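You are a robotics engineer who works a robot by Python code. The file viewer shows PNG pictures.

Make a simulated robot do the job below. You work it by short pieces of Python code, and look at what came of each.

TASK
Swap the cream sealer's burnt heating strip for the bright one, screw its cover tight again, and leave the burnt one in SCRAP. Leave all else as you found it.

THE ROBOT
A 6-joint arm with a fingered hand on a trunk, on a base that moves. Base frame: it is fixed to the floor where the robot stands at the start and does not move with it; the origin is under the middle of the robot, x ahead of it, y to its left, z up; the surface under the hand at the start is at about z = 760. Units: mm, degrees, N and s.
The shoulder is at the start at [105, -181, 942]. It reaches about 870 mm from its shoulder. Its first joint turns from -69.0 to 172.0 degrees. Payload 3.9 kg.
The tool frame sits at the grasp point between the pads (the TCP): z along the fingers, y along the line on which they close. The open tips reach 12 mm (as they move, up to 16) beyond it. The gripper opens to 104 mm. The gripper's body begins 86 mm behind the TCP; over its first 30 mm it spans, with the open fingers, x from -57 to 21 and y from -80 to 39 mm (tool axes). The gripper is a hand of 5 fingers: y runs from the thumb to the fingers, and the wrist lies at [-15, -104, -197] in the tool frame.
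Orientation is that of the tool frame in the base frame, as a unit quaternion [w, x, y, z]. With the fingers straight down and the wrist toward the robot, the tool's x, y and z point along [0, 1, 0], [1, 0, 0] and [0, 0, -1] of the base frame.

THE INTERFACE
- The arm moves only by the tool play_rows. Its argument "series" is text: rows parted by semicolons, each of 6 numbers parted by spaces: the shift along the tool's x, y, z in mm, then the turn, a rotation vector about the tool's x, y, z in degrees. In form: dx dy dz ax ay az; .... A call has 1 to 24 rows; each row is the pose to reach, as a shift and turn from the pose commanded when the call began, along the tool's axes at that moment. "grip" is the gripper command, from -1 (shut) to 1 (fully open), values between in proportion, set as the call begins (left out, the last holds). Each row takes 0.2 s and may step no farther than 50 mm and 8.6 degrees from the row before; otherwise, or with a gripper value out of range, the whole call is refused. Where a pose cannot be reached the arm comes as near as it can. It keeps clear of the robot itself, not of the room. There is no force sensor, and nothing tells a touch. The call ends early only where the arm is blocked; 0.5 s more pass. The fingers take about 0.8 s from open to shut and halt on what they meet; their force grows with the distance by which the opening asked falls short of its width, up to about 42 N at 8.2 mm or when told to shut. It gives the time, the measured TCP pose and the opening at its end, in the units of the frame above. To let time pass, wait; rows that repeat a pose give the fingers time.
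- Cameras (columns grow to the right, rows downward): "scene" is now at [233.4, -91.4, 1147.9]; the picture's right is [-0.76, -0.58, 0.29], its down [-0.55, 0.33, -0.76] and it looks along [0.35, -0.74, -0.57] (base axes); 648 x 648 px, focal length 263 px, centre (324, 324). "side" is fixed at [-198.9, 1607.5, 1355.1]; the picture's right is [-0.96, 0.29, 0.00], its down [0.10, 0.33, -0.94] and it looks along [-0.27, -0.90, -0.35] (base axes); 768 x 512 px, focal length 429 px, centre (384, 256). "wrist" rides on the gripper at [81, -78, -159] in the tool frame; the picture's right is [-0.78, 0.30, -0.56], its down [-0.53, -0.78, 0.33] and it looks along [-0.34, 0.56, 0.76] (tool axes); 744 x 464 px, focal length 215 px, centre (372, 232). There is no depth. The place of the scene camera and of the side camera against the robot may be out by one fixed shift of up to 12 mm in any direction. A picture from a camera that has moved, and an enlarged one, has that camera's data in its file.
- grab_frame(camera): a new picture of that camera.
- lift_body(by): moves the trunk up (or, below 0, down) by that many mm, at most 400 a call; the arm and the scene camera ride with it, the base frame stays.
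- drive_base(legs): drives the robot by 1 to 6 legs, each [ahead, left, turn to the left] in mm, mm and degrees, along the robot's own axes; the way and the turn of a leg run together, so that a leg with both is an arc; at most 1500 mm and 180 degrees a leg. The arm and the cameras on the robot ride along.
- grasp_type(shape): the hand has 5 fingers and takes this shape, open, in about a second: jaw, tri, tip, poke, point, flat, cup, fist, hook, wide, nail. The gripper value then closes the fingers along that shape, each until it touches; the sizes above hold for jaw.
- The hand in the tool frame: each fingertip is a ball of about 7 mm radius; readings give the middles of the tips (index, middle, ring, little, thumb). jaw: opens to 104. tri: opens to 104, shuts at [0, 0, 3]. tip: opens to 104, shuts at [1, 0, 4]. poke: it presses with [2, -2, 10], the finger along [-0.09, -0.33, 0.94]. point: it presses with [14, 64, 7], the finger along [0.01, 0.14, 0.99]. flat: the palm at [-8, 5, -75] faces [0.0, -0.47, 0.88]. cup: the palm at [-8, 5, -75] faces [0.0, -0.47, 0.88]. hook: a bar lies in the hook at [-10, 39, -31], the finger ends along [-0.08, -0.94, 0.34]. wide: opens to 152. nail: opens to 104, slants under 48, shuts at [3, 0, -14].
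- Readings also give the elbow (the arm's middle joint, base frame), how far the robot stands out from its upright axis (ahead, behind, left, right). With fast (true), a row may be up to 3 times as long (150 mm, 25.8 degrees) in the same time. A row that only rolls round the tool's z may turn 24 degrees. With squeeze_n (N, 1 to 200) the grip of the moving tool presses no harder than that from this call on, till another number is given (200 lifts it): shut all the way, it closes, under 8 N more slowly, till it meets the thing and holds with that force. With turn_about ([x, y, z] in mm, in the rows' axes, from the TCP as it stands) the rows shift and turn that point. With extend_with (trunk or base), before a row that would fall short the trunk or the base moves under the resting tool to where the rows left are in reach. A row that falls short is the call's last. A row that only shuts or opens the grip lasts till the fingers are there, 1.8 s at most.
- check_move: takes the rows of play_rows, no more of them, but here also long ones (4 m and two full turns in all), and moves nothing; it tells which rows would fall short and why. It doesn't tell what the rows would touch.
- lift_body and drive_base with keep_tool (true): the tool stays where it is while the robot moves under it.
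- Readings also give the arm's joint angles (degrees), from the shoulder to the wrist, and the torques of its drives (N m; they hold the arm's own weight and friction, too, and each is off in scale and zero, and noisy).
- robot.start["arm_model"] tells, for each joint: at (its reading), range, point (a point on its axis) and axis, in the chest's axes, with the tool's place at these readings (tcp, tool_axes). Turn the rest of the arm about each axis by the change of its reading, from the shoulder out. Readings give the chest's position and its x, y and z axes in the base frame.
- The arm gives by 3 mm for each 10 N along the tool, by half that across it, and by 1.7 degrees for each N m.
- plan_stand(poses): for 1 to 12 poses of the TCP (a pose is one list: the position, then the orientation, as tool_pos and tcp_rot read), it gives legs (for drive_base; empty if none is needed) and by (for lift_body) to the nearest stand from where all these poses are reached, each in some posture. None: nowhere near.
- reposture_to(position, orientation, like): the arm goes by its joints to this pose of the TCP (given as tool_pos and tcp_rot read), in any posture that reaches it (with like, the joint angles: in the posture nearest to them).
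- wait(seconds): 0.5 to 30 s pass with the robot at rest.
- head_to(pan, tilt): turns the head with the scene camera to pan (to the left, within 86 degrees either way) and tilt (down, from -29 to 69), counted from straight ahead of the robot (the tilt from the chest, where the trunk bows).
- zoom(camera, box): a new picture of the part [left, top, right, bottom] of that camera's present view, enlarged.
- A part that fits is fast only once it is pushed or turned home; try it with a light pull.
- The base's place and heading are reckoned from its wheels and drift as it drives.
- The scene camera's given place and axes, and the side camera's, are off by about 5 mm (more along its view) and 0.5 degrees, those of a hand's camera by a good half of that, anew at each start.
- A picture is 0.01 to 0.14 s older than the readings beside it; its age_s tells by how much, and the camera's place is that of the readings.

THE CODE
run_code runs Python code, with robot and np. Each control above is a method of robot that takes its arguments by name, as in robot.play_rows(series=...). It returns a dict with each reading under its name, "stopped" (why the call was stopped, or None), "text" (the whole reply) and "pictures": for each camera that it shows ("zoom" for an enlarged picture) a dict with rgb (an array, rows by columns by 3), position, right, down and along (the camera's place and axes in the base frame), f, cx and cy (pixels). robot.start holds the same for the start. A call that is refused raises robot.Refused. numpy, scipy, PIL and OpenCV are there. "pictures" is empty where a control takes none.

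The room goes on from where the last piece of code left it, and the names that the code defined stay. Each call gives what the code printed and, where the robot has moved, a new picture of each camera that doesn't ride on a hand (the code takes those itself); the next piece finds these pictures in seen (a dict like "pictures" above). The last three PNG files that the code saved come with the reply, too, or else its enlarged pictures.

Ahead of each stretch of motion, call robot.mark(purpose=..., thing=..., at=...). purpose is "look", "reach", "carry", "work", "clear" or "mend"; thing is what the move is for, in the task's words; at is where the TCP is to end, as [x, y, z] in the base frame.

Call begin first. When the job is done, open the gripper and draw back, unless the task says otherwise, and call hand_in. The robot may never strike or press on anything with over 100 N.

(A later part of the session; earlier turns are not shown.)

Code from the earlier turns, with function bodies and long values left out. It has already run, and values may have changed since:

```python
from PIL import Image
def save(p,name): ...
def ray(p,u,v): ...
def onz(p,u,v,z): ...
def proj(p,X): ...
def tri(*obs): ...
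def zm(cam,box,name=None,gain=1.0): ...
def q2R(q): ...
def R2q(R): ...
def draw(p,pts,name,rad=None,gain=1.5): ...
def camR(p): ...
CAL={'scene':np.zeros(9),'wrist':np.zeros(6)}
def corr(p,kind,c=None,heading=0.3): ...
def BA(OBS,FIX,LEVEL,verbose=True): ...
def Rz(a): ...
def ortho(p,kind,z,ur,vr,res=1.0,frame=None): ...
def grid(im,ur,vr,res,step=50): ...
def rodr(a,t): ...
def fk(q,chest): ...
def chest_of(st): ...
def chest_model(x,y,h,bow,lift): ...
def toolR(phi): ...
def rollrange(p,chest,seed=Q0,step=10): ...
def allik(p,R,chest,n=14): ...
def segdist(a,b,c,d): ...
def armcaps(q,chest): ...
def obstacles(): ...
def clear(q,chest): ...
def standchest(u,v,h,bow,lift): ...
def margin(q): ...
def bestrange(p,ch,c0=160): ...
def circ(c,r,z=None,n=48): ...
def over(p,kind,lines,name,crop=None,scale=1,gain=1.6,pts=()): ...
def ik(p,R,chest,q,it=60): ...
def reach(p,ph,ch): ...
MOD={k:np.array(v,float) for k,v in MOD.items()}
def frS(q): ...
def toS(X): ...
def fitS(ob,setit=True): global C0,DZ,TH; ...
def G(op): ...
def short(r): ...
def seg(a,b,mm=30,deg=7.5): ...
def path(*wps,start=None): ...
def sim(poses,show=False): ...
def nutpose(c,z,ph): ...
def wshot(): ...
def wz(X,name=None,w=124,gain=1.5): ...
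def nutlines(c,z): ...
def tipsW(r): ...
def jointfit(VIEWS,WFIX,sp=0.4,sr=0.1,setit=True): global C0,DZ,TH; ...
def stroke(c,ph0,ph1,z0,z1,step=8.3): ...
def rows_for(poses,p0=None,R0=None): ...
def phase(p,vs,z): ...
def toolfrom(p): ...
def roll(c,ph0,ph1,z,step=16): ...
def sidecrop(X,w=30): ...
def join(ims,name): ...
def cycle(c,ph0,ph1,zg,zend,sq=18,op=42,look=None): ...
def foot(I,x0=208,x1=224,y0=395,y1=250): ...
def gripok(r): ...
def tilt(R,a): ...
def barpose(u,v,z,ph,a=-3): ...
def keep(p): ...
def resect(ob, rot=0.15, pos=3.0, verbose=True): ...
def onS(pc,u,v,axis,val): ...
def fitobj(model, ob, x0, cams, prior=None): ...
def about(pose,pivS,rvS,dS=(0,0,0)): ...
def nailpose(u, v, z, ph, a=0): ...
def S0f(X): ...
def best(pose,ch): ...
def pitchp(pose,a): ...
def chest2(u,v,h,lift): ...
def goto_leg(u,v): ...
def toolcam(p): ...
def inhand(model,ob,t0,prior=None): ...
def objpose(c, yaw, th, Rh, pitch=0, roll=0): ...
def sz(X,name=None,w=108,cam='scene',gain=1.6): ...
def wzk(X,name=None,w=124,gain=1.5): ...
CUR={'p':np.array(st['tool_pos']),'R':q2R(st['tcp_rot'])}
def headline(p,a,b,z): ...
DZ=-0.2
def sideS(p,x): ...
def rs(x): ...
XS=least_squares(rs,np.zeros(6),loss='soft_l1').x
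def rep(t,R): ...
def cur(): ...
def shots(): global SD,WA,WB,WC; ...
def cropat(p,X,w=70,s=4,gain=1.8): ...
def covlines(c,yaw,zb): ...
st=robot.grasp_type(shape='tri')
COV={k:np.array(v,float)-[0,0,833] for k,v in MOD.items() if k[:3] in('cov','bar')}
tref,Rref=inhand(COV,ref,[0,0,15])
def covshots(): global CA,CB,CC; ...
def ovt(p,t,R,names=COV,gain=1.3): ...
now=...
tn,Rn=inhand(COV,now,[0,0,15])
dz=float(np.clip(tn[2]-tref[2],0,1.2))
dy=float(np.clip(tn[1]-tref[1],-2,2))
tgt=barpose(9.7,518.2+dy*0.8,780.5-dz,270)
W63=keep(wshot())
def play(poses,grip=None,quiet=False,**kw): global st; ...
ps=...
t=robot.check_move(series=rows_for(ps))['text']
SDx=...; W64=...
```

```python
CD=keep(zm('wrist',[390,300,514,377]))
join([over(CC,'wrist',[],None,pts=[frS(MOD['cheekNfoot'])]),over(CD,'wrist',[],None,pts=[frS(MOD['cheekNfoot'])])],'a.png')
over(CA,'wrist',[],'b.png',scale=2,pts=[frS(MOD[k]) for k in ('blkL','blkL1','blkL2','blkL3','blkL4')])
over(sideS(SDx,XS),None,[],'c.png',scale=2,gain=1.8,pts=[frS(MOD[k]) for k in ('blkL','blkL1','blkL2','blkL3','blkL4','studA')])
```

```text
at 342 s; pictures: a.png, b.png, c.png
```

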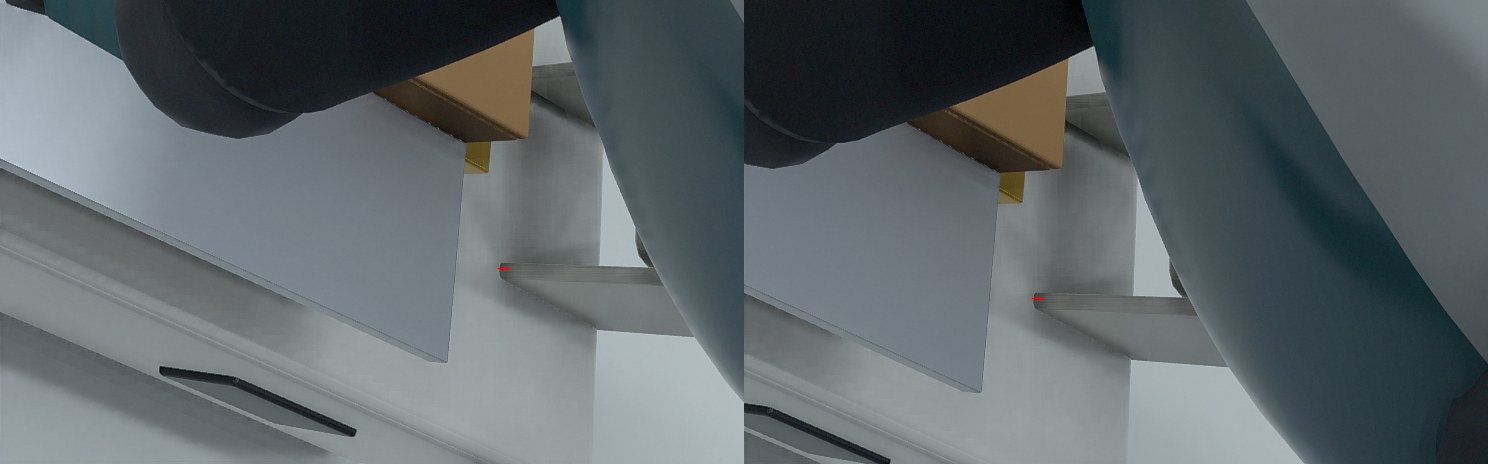

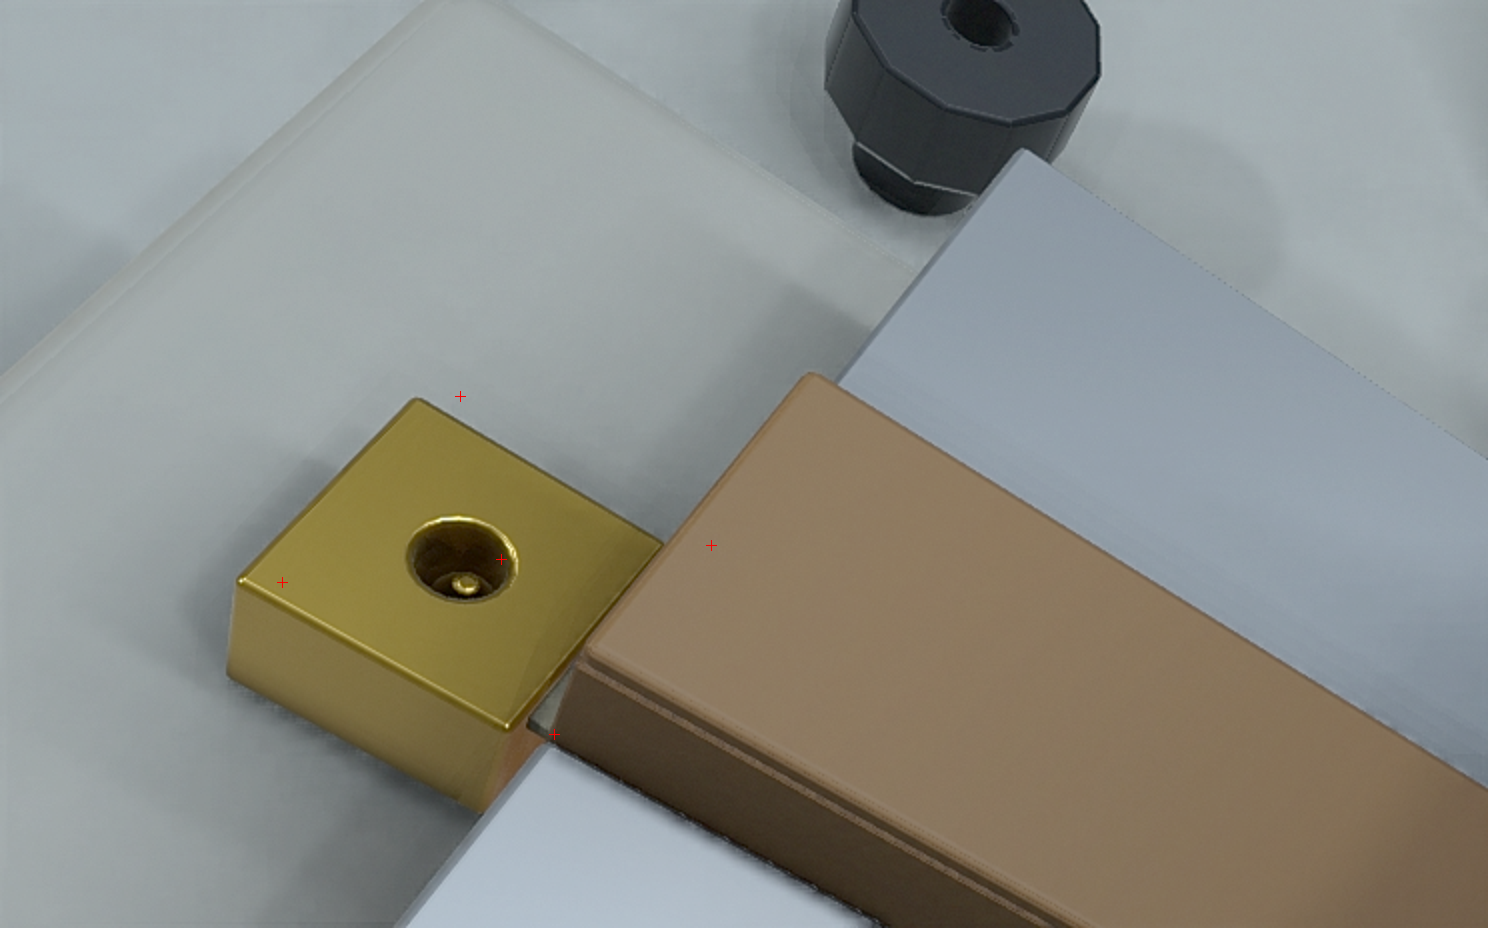

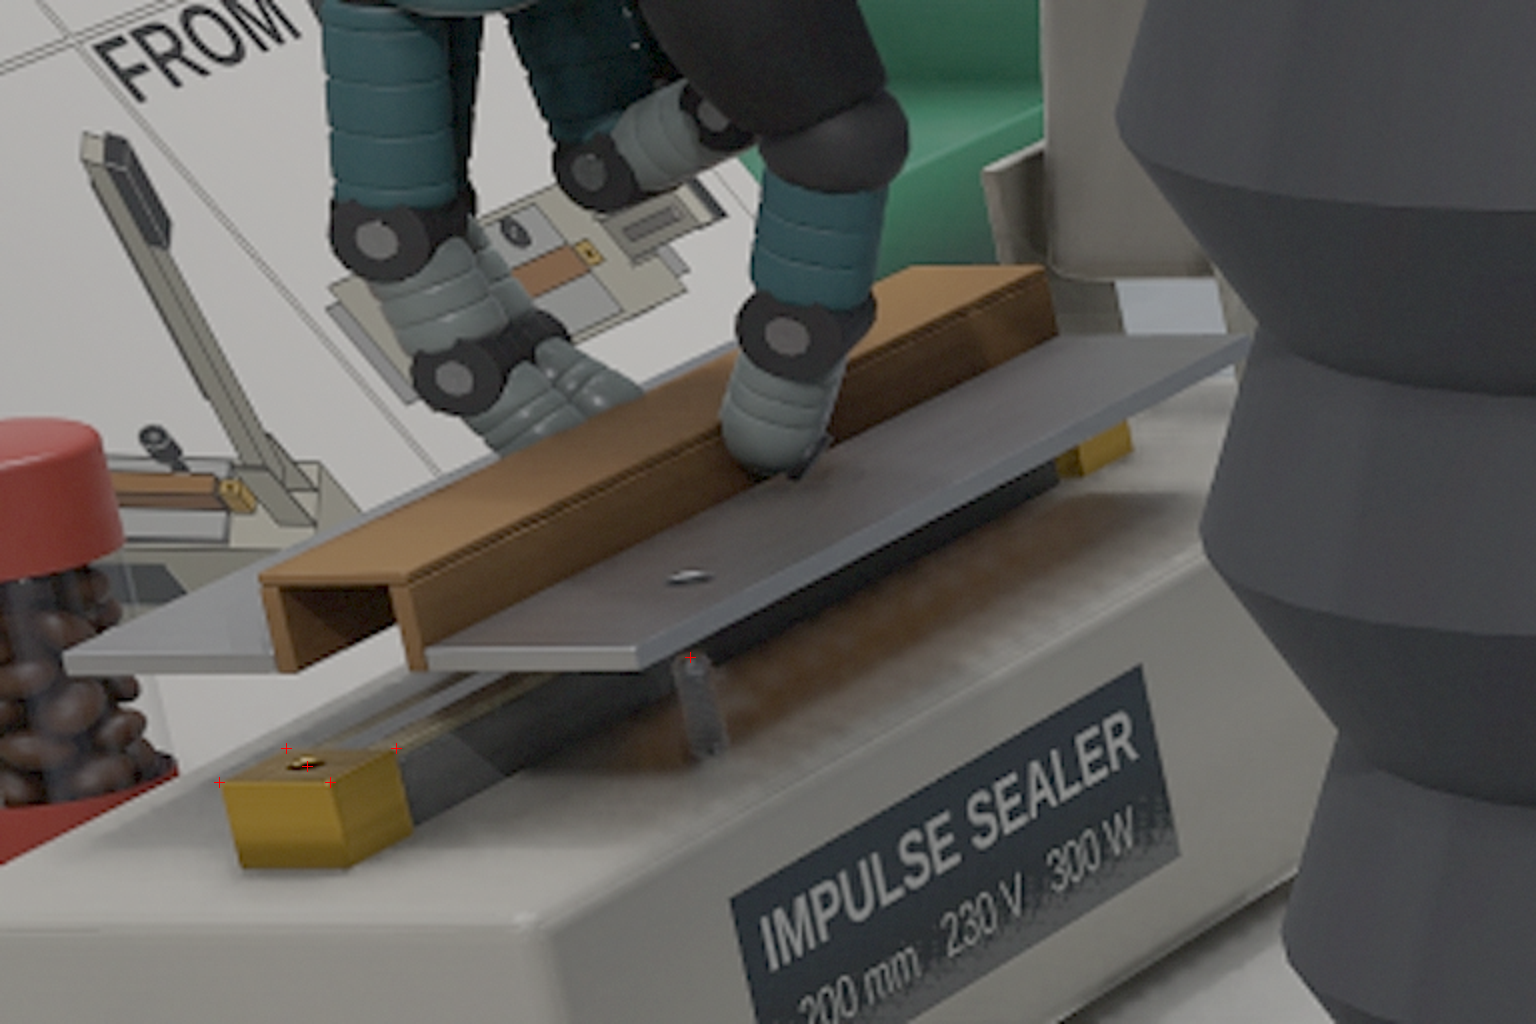

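```python
x=resect([('blkL',CA,231,279.5),('blkL1',CA,208,198),('blkL2',CA,119,290),('blkL3',CA,255,365),('blkL4',CA,332,271),('pinL',CA,232.5,292),('studA',CB,469,318),('cheekNfoot',CC,502,270),([-8.9,-120.7,846.8],CC,488,172)])
cams={id(p):corr(p,'wrist',CAL['wrist']+x) for p in (CA,CB,CC)}; cams[id(SDx)]=sideS(SDx,XS)
ob=[('covFL',CA,511,73),('barFL',CA,406,185),('barNL',CA,291,322),('covNL',CB,83,251),('hA',CB,490,314.5),('covNR',CC,447,361),('barNR',CC,527,137)]
sd=[('covFL',SDx,31,326),('covNL',SDx,318.5,324.5),('barFL',SDx,129.5,287.5),('barNL',SDx,203,287.5),('barNR',SDx,522,133),('barFR',SDx,455,133),('hA',SDx,344.5,288.5)]
for o in (ob,ob+sd):
    c,Rc=fitobj(COV,o,[0,0,857,0,0,0],cams)
    print('holes',(Rc@COV['hA']+c).round(2),(Rc@COV['hB']+c).round(2))
```

```text
resect [1.68, 0.35, 1.58, 0.02, 0.0, 0.17] res px [-0.8, -0.4, 1.8, -1.4, -0.3, 0.8, 2.1, 2.3, 5.0, 0.8, -5.0, -2.3, -2.5, 0.4, -2.1, 0.8, 1.9, -1.7]
pose [-1.05, -0.43, 857.63, 0.61, 0.07, 0.74] res px [0.5, 0.6, -0.3, -0.8, 1.7, 1.3, -2.0, 0.2, -0.0, -1.0, -0.3, -0.3, 0.4, -0.1]
holes [-34.8  59.1 861.2] [ 32.7 -60.  859.9]
pose [-1.18, -0.41, 857.98, 0.77, 0.15, 0.83] res px [0.2, -0.7, -0.2, -1.9, 1.6, 0.8, -3.0, 1.0, 0.6, -0.4, 0.6, -0.3, 1.0, -0.3, 0.7, 1.1, -0.9, 0.5, -0.5, 0.1, -0.1, -0.4, 0.8, 0.9, 1.5, 1.3, 0.6, 2.9]
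holes [-35.   59.1 861.8] [ 32.7 -60.  860. ]
at 342 s; pictures: none, as the robot has not moved
```

```python
tgt=about(cur(),[-1.1,-0.4,857.8],[-0.7,-0.1,-0.8],[1.15,0.45,-7.3])
play(path(tgt+(4,)))
covshots(); SDx=sz(frS([0,0,850]),None,w=64,cam='side')
join([over(CA,'wrist',[],None,gain=1.3),over(CB,'wrist',[],None,gain=1.3)],'a.png'); over(CC,'wrist',[],'b.png',gain=1.3)
over(sideS(SDx,XS),None,[],'c.png',scale=2,gain=1.8)
```

```text
t 343.4 stop None S [  2.2  -0.5 865.7] phi 179.5 err [ 0.3 -1.2  1. ] [ 0.1 -0.1 -0.2] open 18.8
  tips [[8.4, 14.5, 3.8], [-8.3, 16.3, 2.9], [-1.1, -17.4, 2.3]] q [-22.6, 49.6, 0.0, 98.0, 22.1, -38.1, 37.9] tq [5.18, 12.26, -0.62, 5.35, -1.27, 0.67, 0.11]
at 343 s; pictures: scene, side, a.png, b.png, c.png
```

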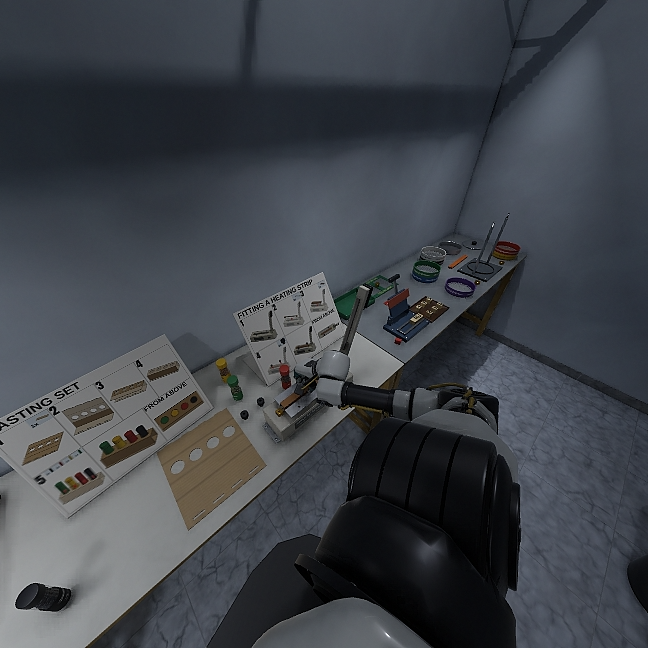

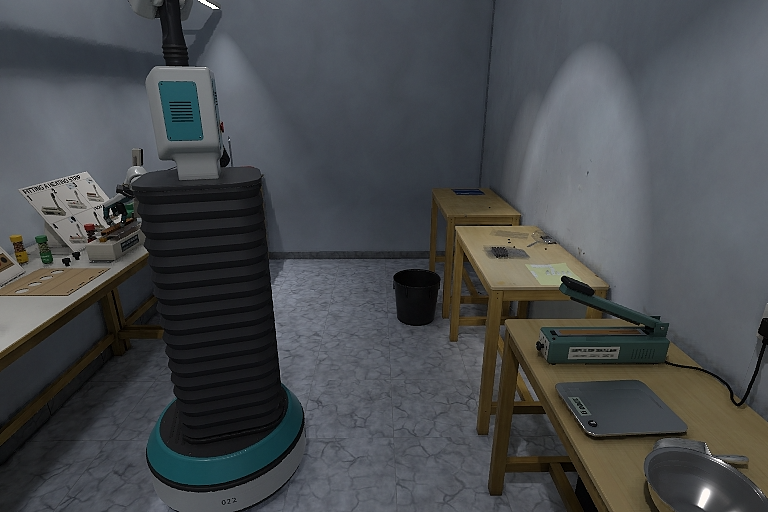

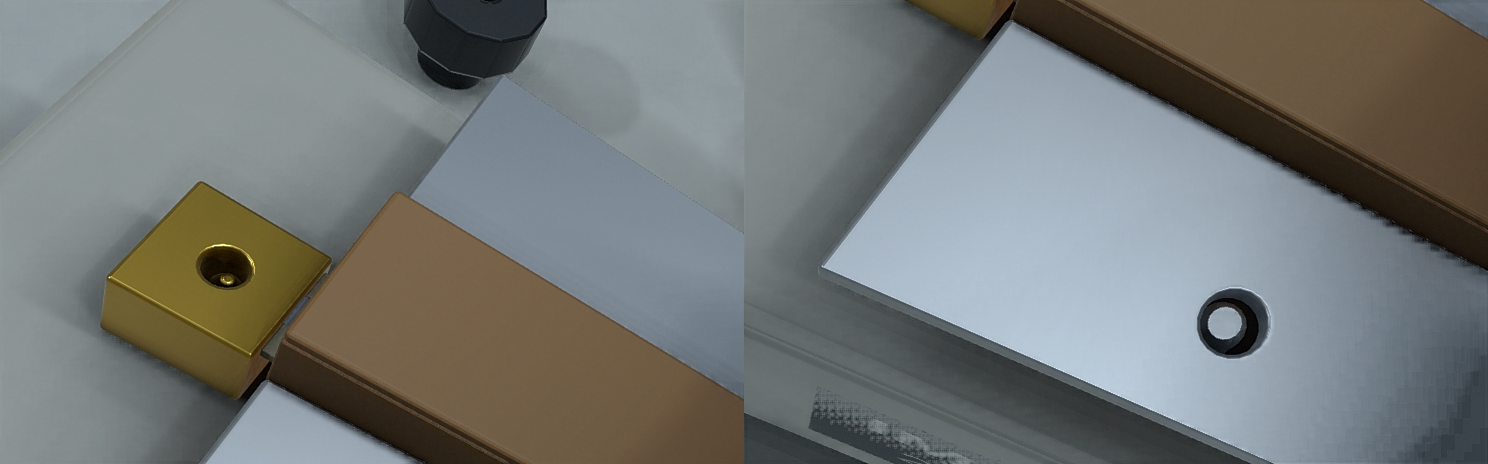

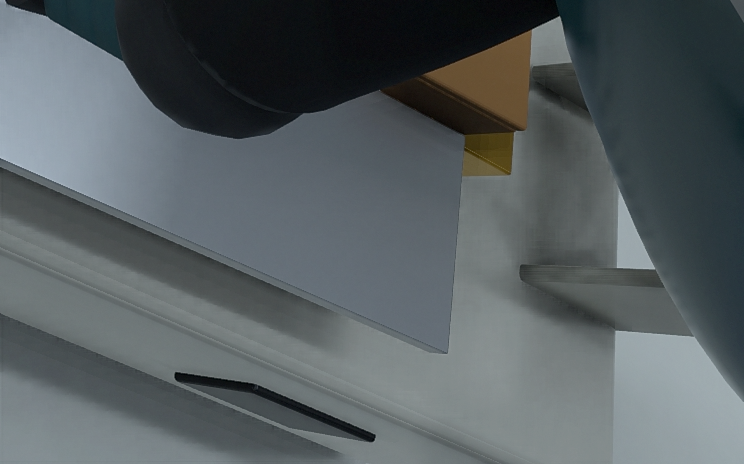

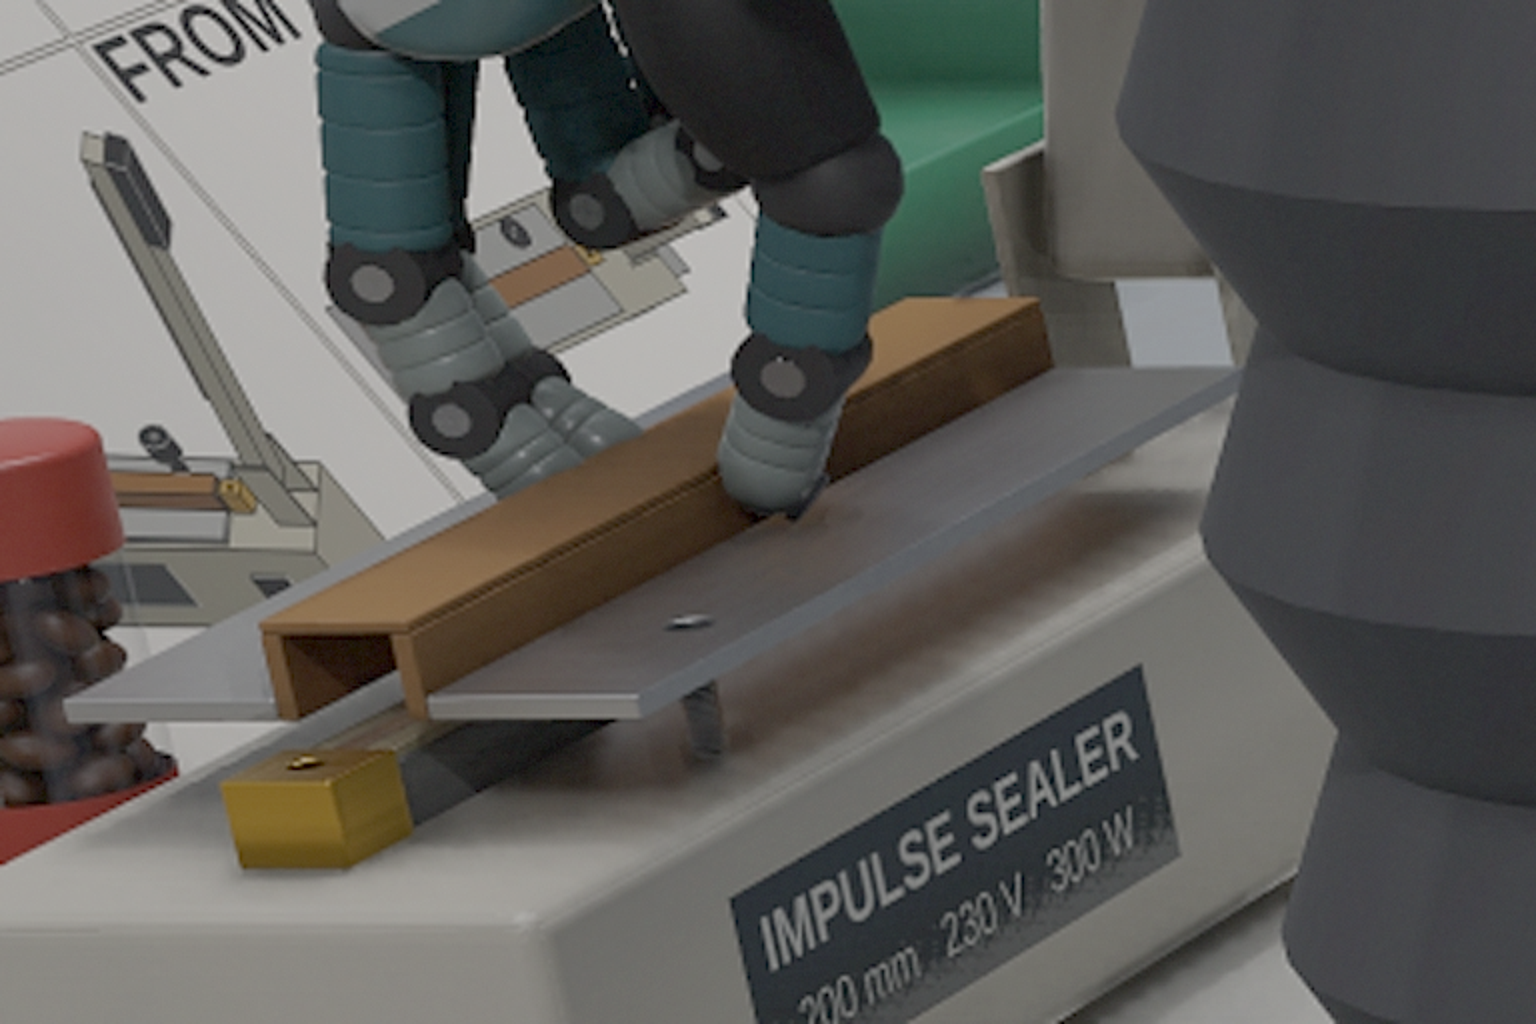

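```python
x=resect([('blkL',CA,225,266),('blkL1',CA,201,181),('blkL2',CA,107,278),('blkL3',CA,252,356),('blkL4',CA,332,261),('pinL',CA,227,280),('studA',CB,480.5,323),('studA',CB,480.5,323),('cheekNfoot',CC,522,271),([-8.9,-120.7,846.8],CC,511,174)])
cams={id(p):corr(p,'wrist',CAL['wrist']+x) for p in (CA,CB,CC)}; cams[id(SDx)]=sideS(SDx,XS)
ob=[('covFL',CA,504,74),('barFL',CA,398,191),('barNL',CA,285,334),('covNL',CB,76,266),('hA',CB,490,322.5),('covNR',CC,447,352),('barNR',CC,526,129)]
sd=[('covFL',SDx,33,350),('covNL',SDx,319,348),('barFL',SDx,130,311.5),('barNL',SDx,204,311.5),('barNR',SDx,519,149),('barFR',SDx,453,149),('hA',SDx,344,311)]
for o in (ob,ob+sd):
    c,Rc=fitobj(COV,o,[0,0,851,0,0,0],cams)
    print('holes',(Rc@COV['hA']+c).round(2),(Rc@COV['hB']+c).round(2))
print('stud A seen at',toS(onz(cams[id(CB)],480.5,323,849+DZ)).round(2))
```

```text
resect [0.83, -0.21, 1.82, 0.01, 0.13, 0.28] res px [-0.2, 0.6, 1.4, -1.0, 0.8, 0.8, 2.3, 3.1, 4.4, -2.0, -5.3, -2.3, -3.2, 0.7, -3.2, 0.7, -1.1, 0.8, 1.9, -2.9]
pose [0.44, -0.06, 850.81, -0.01, -0.55, 0.91] res px [-0.9, 0.1, -0.1, -0.7, 0.7, -0.2, 0.7, 0.7, -0.9, -0.3, -0.3, -0.2, 0.4, 0.6]
holes [-33.5  59.4 853.4] [ 34.4 -59.5 854. ]
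pose [0.32, -0.04, 851.07, 0.16, -0.24, 0.99] res px [-1.6, -0.3, 0.1, -1.6, 1.0, -1.1, -0.1, 1.2, 0.0, 0.2, 1.0, -0.3, 0.8, -0.0, -0.6, 0.0, -0.2, 1.5, -0.0, -0.1, -0.0, -0.3, 1.6, 1.1, 1.3, 1.2, 1.5, 3.0]
holes [-33.7  59.4 854. ] [ 34.3 -59.5 854. ]
stud A seen at [-32.8  59.7 849. ]
at 343 s; pictures: none, as the robot has not moved
```

```python
t1=about(cur(),[0.4,0,851],[0,0.3,-1.0],[-0.2,0.05,-0.8])
t2=(t1[0]+[0,0,-7.0],t1[1])
play([t1]+path(t2+(2.4,),start=t1))
covshots(); SDx=sz(frS([0,0,850]),None,w=64,cam='side')
join([over(CA,'wrist',[],None,gain=1.3),over(CB,'wrist',[],None,gain=1.3)],'a.png')
pS=sz(frS([10,-20,846]),'b.png',w=70)
over(sideS(SDx,XS),None,[],'c.png',scale=2,gain=1.8)
```

```text
t 344.7 stop None S [  2.8   0.6 858.7] phi 178.5 err [ 1.3 -0.4  1.8] [-0.2 -0.  -0.2] open 19.0
  tips [[8.4, 14.5, 3.8], [-8.3, 16.3, 2.9], [-1.1, -17.4, 2.3]] q [-21.4, 47.6, 0.0, 96.7, 21.1, -38.4, 37.2] tq [5.29, 11.94, -0.52, 5.01, -1.11, 0.71, 0.08]
at 345 s; pictures: scene, side, a.png, b.png, c.png
```

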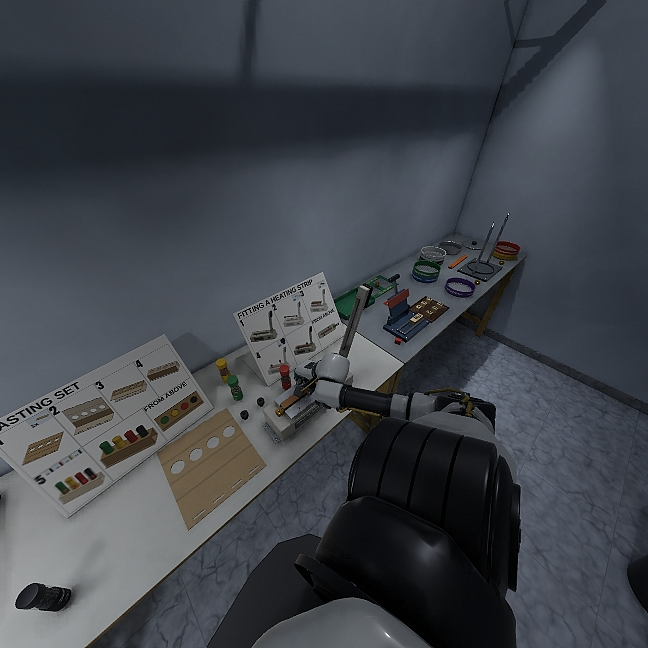

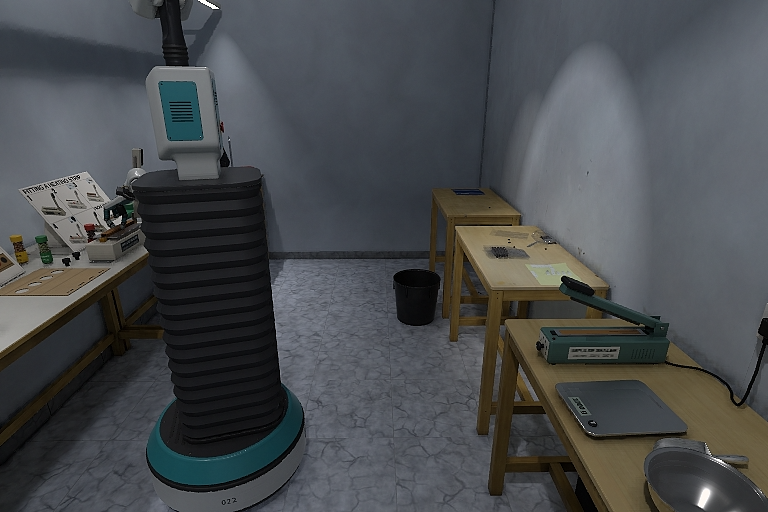

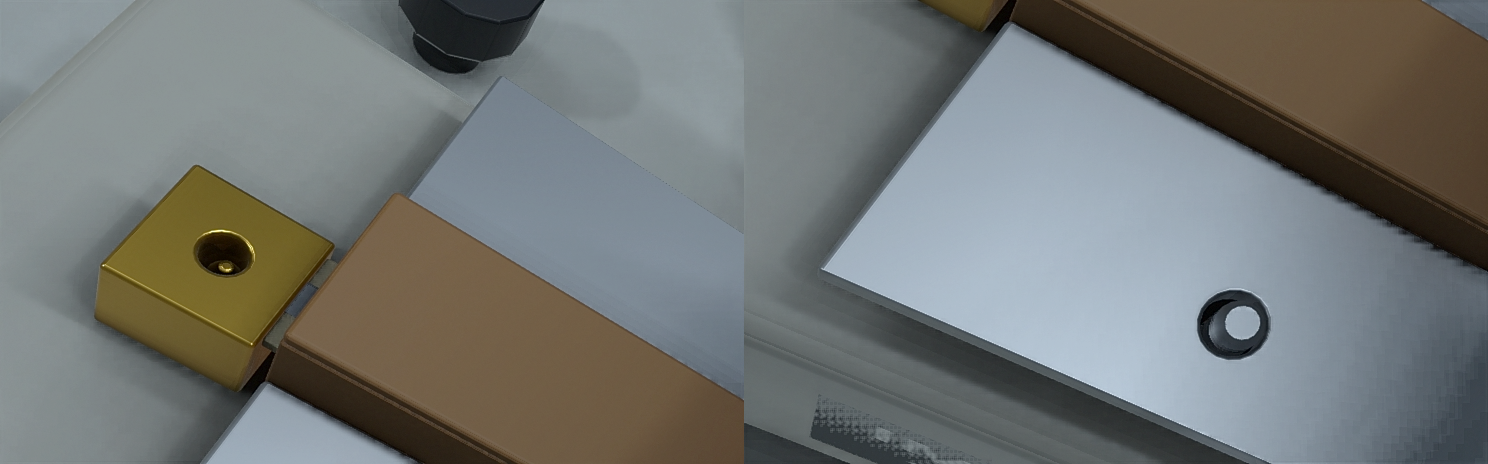

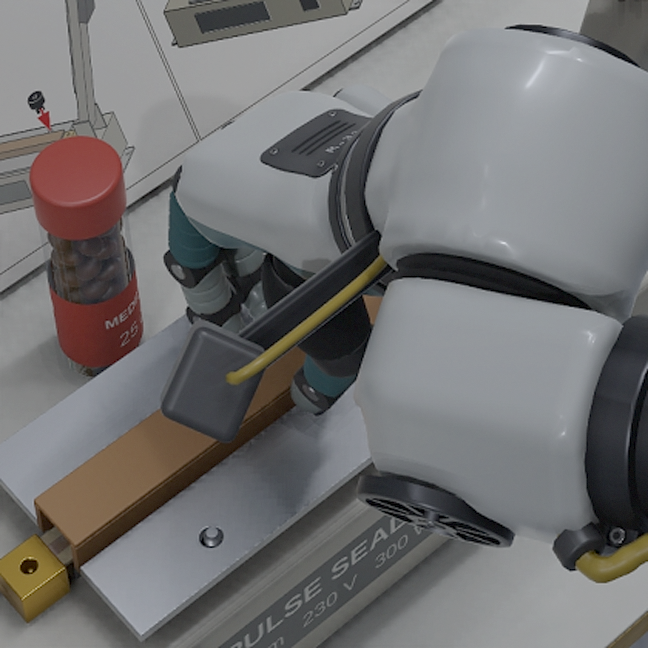

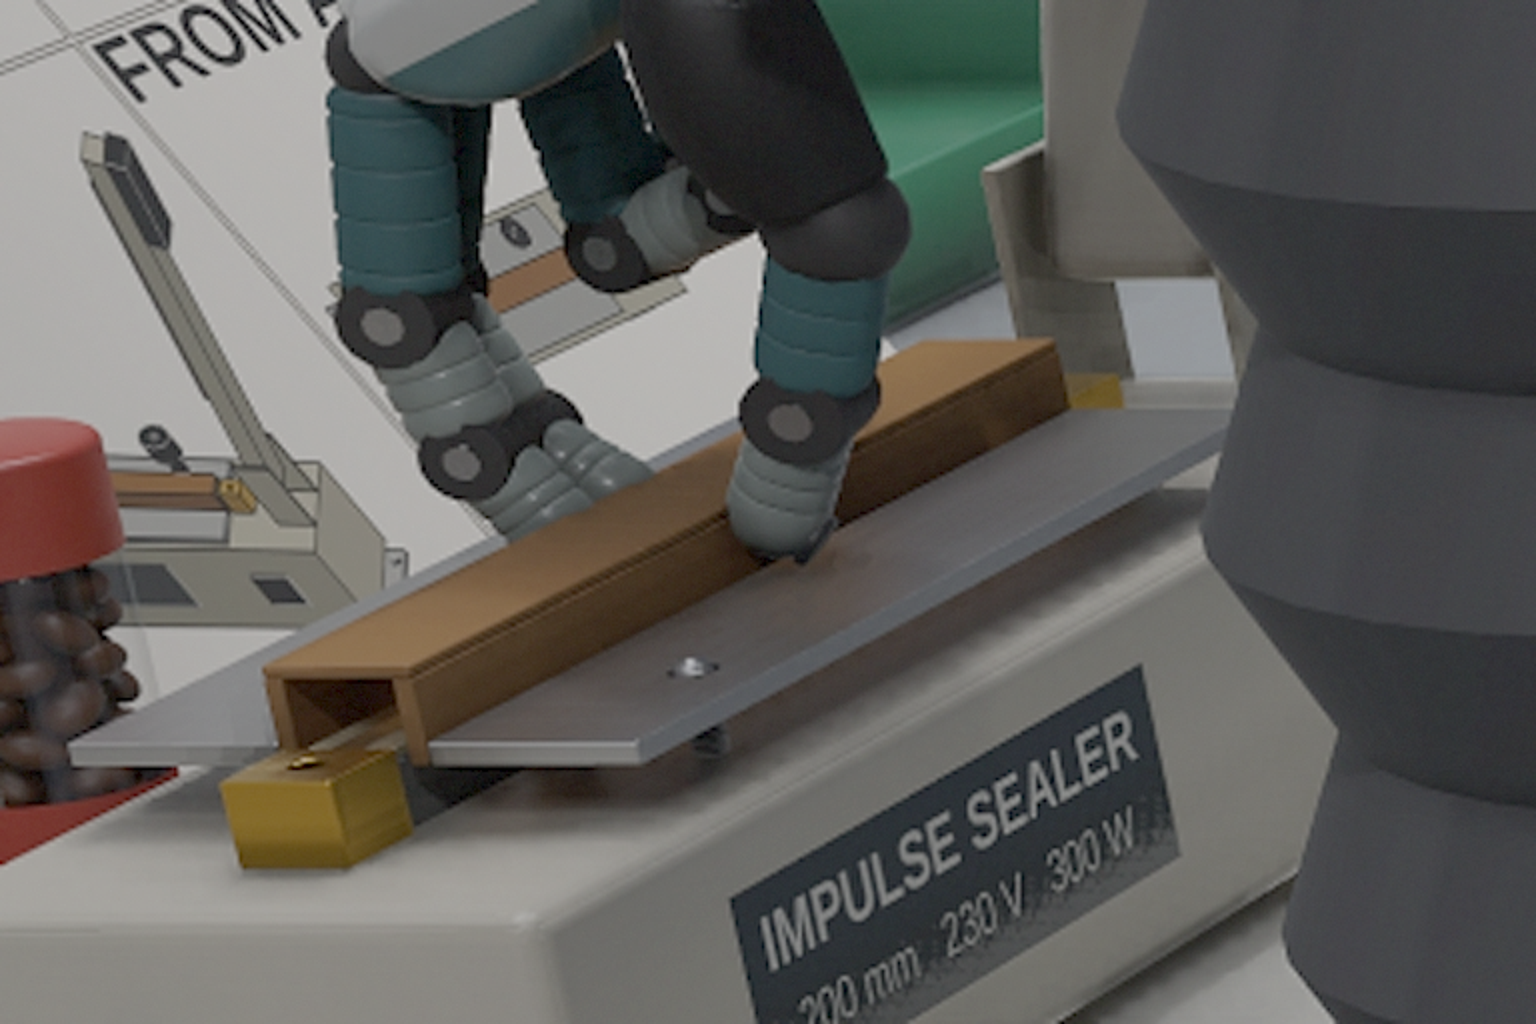

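```python
t2=(CUR['p']+[0,0,-11.2],CUR['R'])
play(path(t2+(2.8,)))
covshots(); SDx=sz(frS([0,0,850]),None,w=64,cam='side')
join([over(CA,'wrist',[],None,gain=1.3),over(CB,'wrist',[],None,gain=1.3)],'a.png')
over(sideS(SDx,XS),None,[],'c.png',scale=2,gain=1.8,pts=[frS(MOD[k]) for k in MOD if k[:3] in('cov','bar')])
```

```text
t 346.1 stop None S [  2.4   0.5 847.4] phi 178.5 err [ 0.8 -0.4  1.7] [-0.2 -0.  -0.2] open 18.3
  tips [[8.4, 14.5, 3.8], [-8.7, 16.2, 3.7], [-0.6, -17.2, 1.8]] q [-20.1, 45.4, 0.0, 94.9, 20.7, -37.9, 35.0] tq [5.35, 11.13, -0.56, 5.39, -0.97, 1.02, 0.12]
at 346 s; pictures: scene, side, a.png, c.png
```

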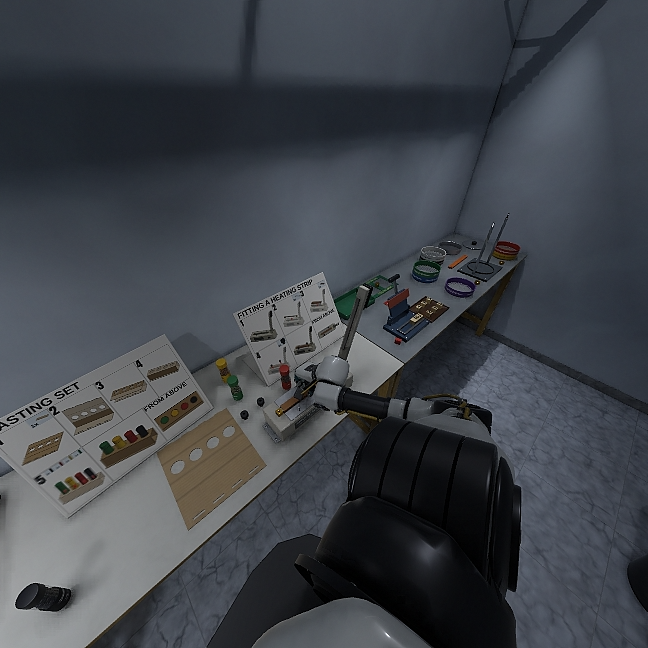

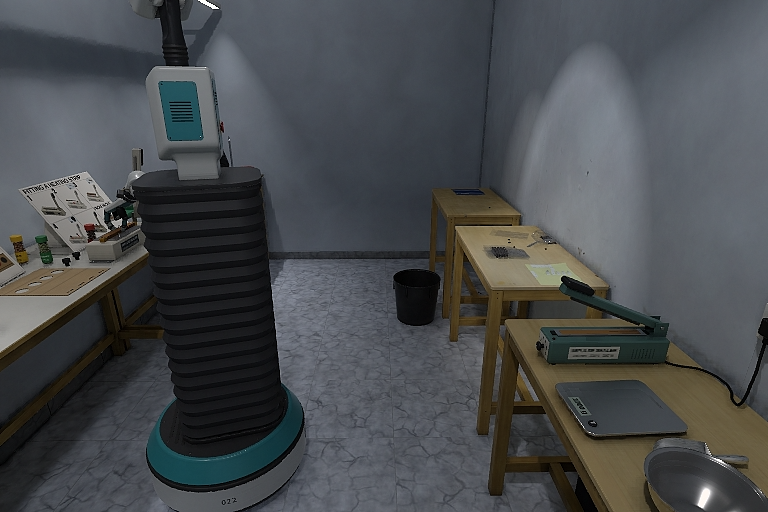

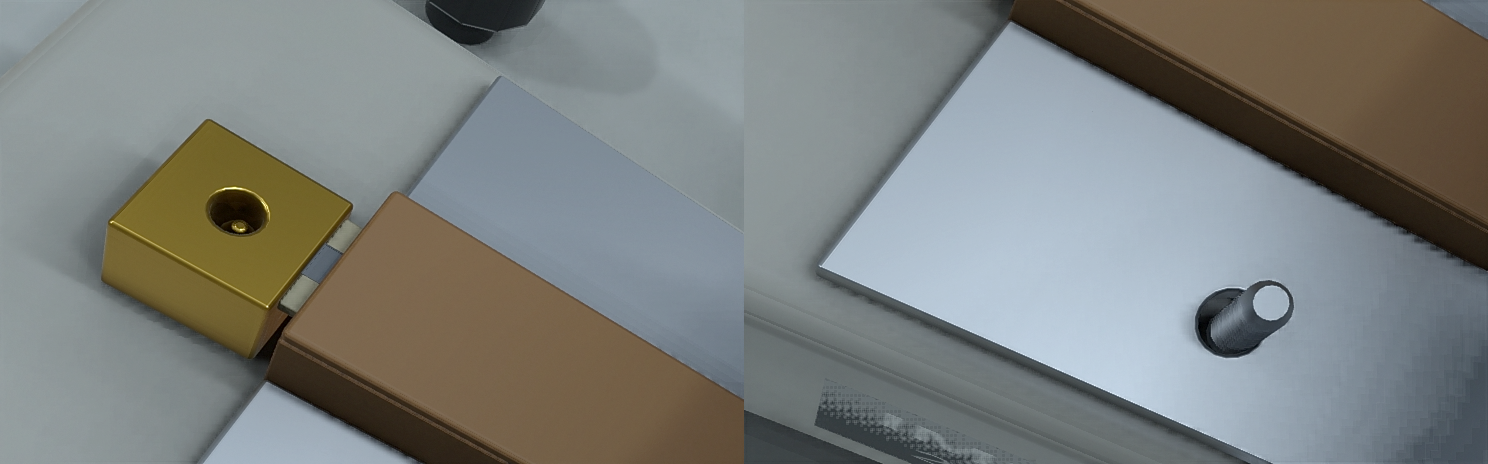

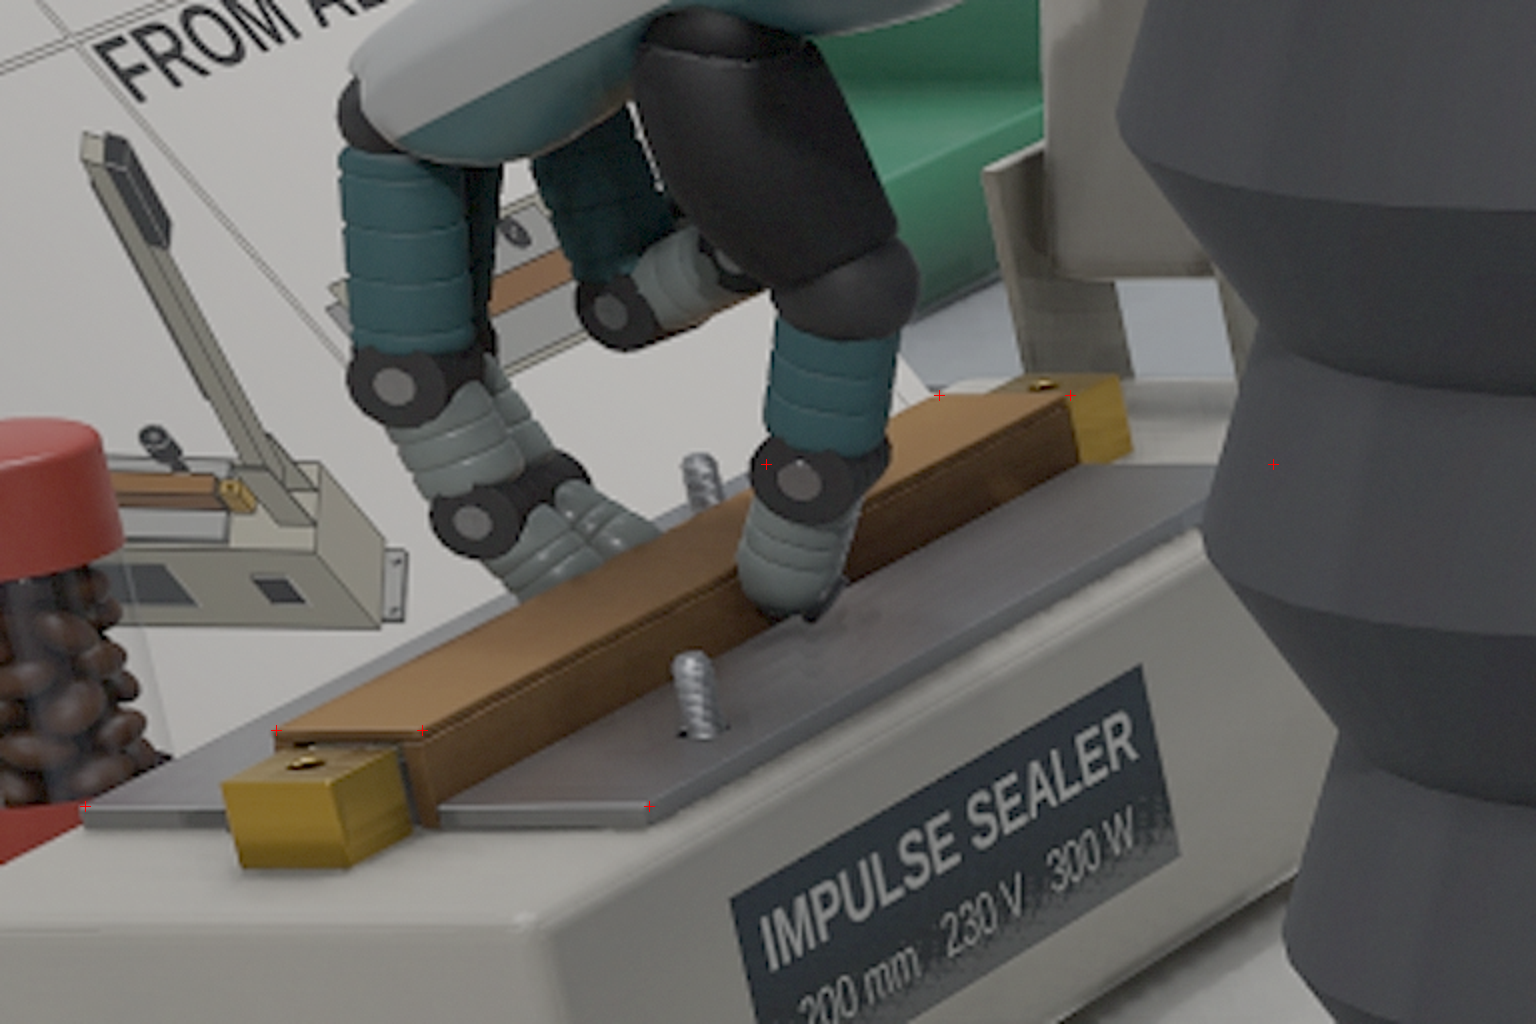

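```python
NA_=keep(zm('wrist',[195,105,319,182])); NS=sz(frS([105,150,778]),None,w=50,cam='side')
x=resect([('blkL',CA,238,211),('blkL1',CA,208,119),('blkL2',CA,109,222),('blkL3',CA,269,308),('blkL4',CA,353,205),('studA',CB,1270-744,301),('studA',CB,1270-744,301)])
cN=corr(NA_,'wrist',CAL['wrist']+x)
over(cN,None,nutlines((102.5,185),790.5)+nutlines((109,119),790.5),'a.png',scale=2)
over(sideS(NS,XS),None,nutlines((102.5,185),790.5)+nutlines((109,119),790.5),'b.png',scale=1.5)
```

```text
resect [0.35, -0.23, 1.04, -0.02, 0.09, 0.52] res px [-1.8, -0.2, 0.6, -1.9, -0.4, 1.1, 2.5, 3.1, 3.6, -1.4, -1.1, -0.0, -1.1, -0.0]
at 346 s; pictures: a.png, b.png
```

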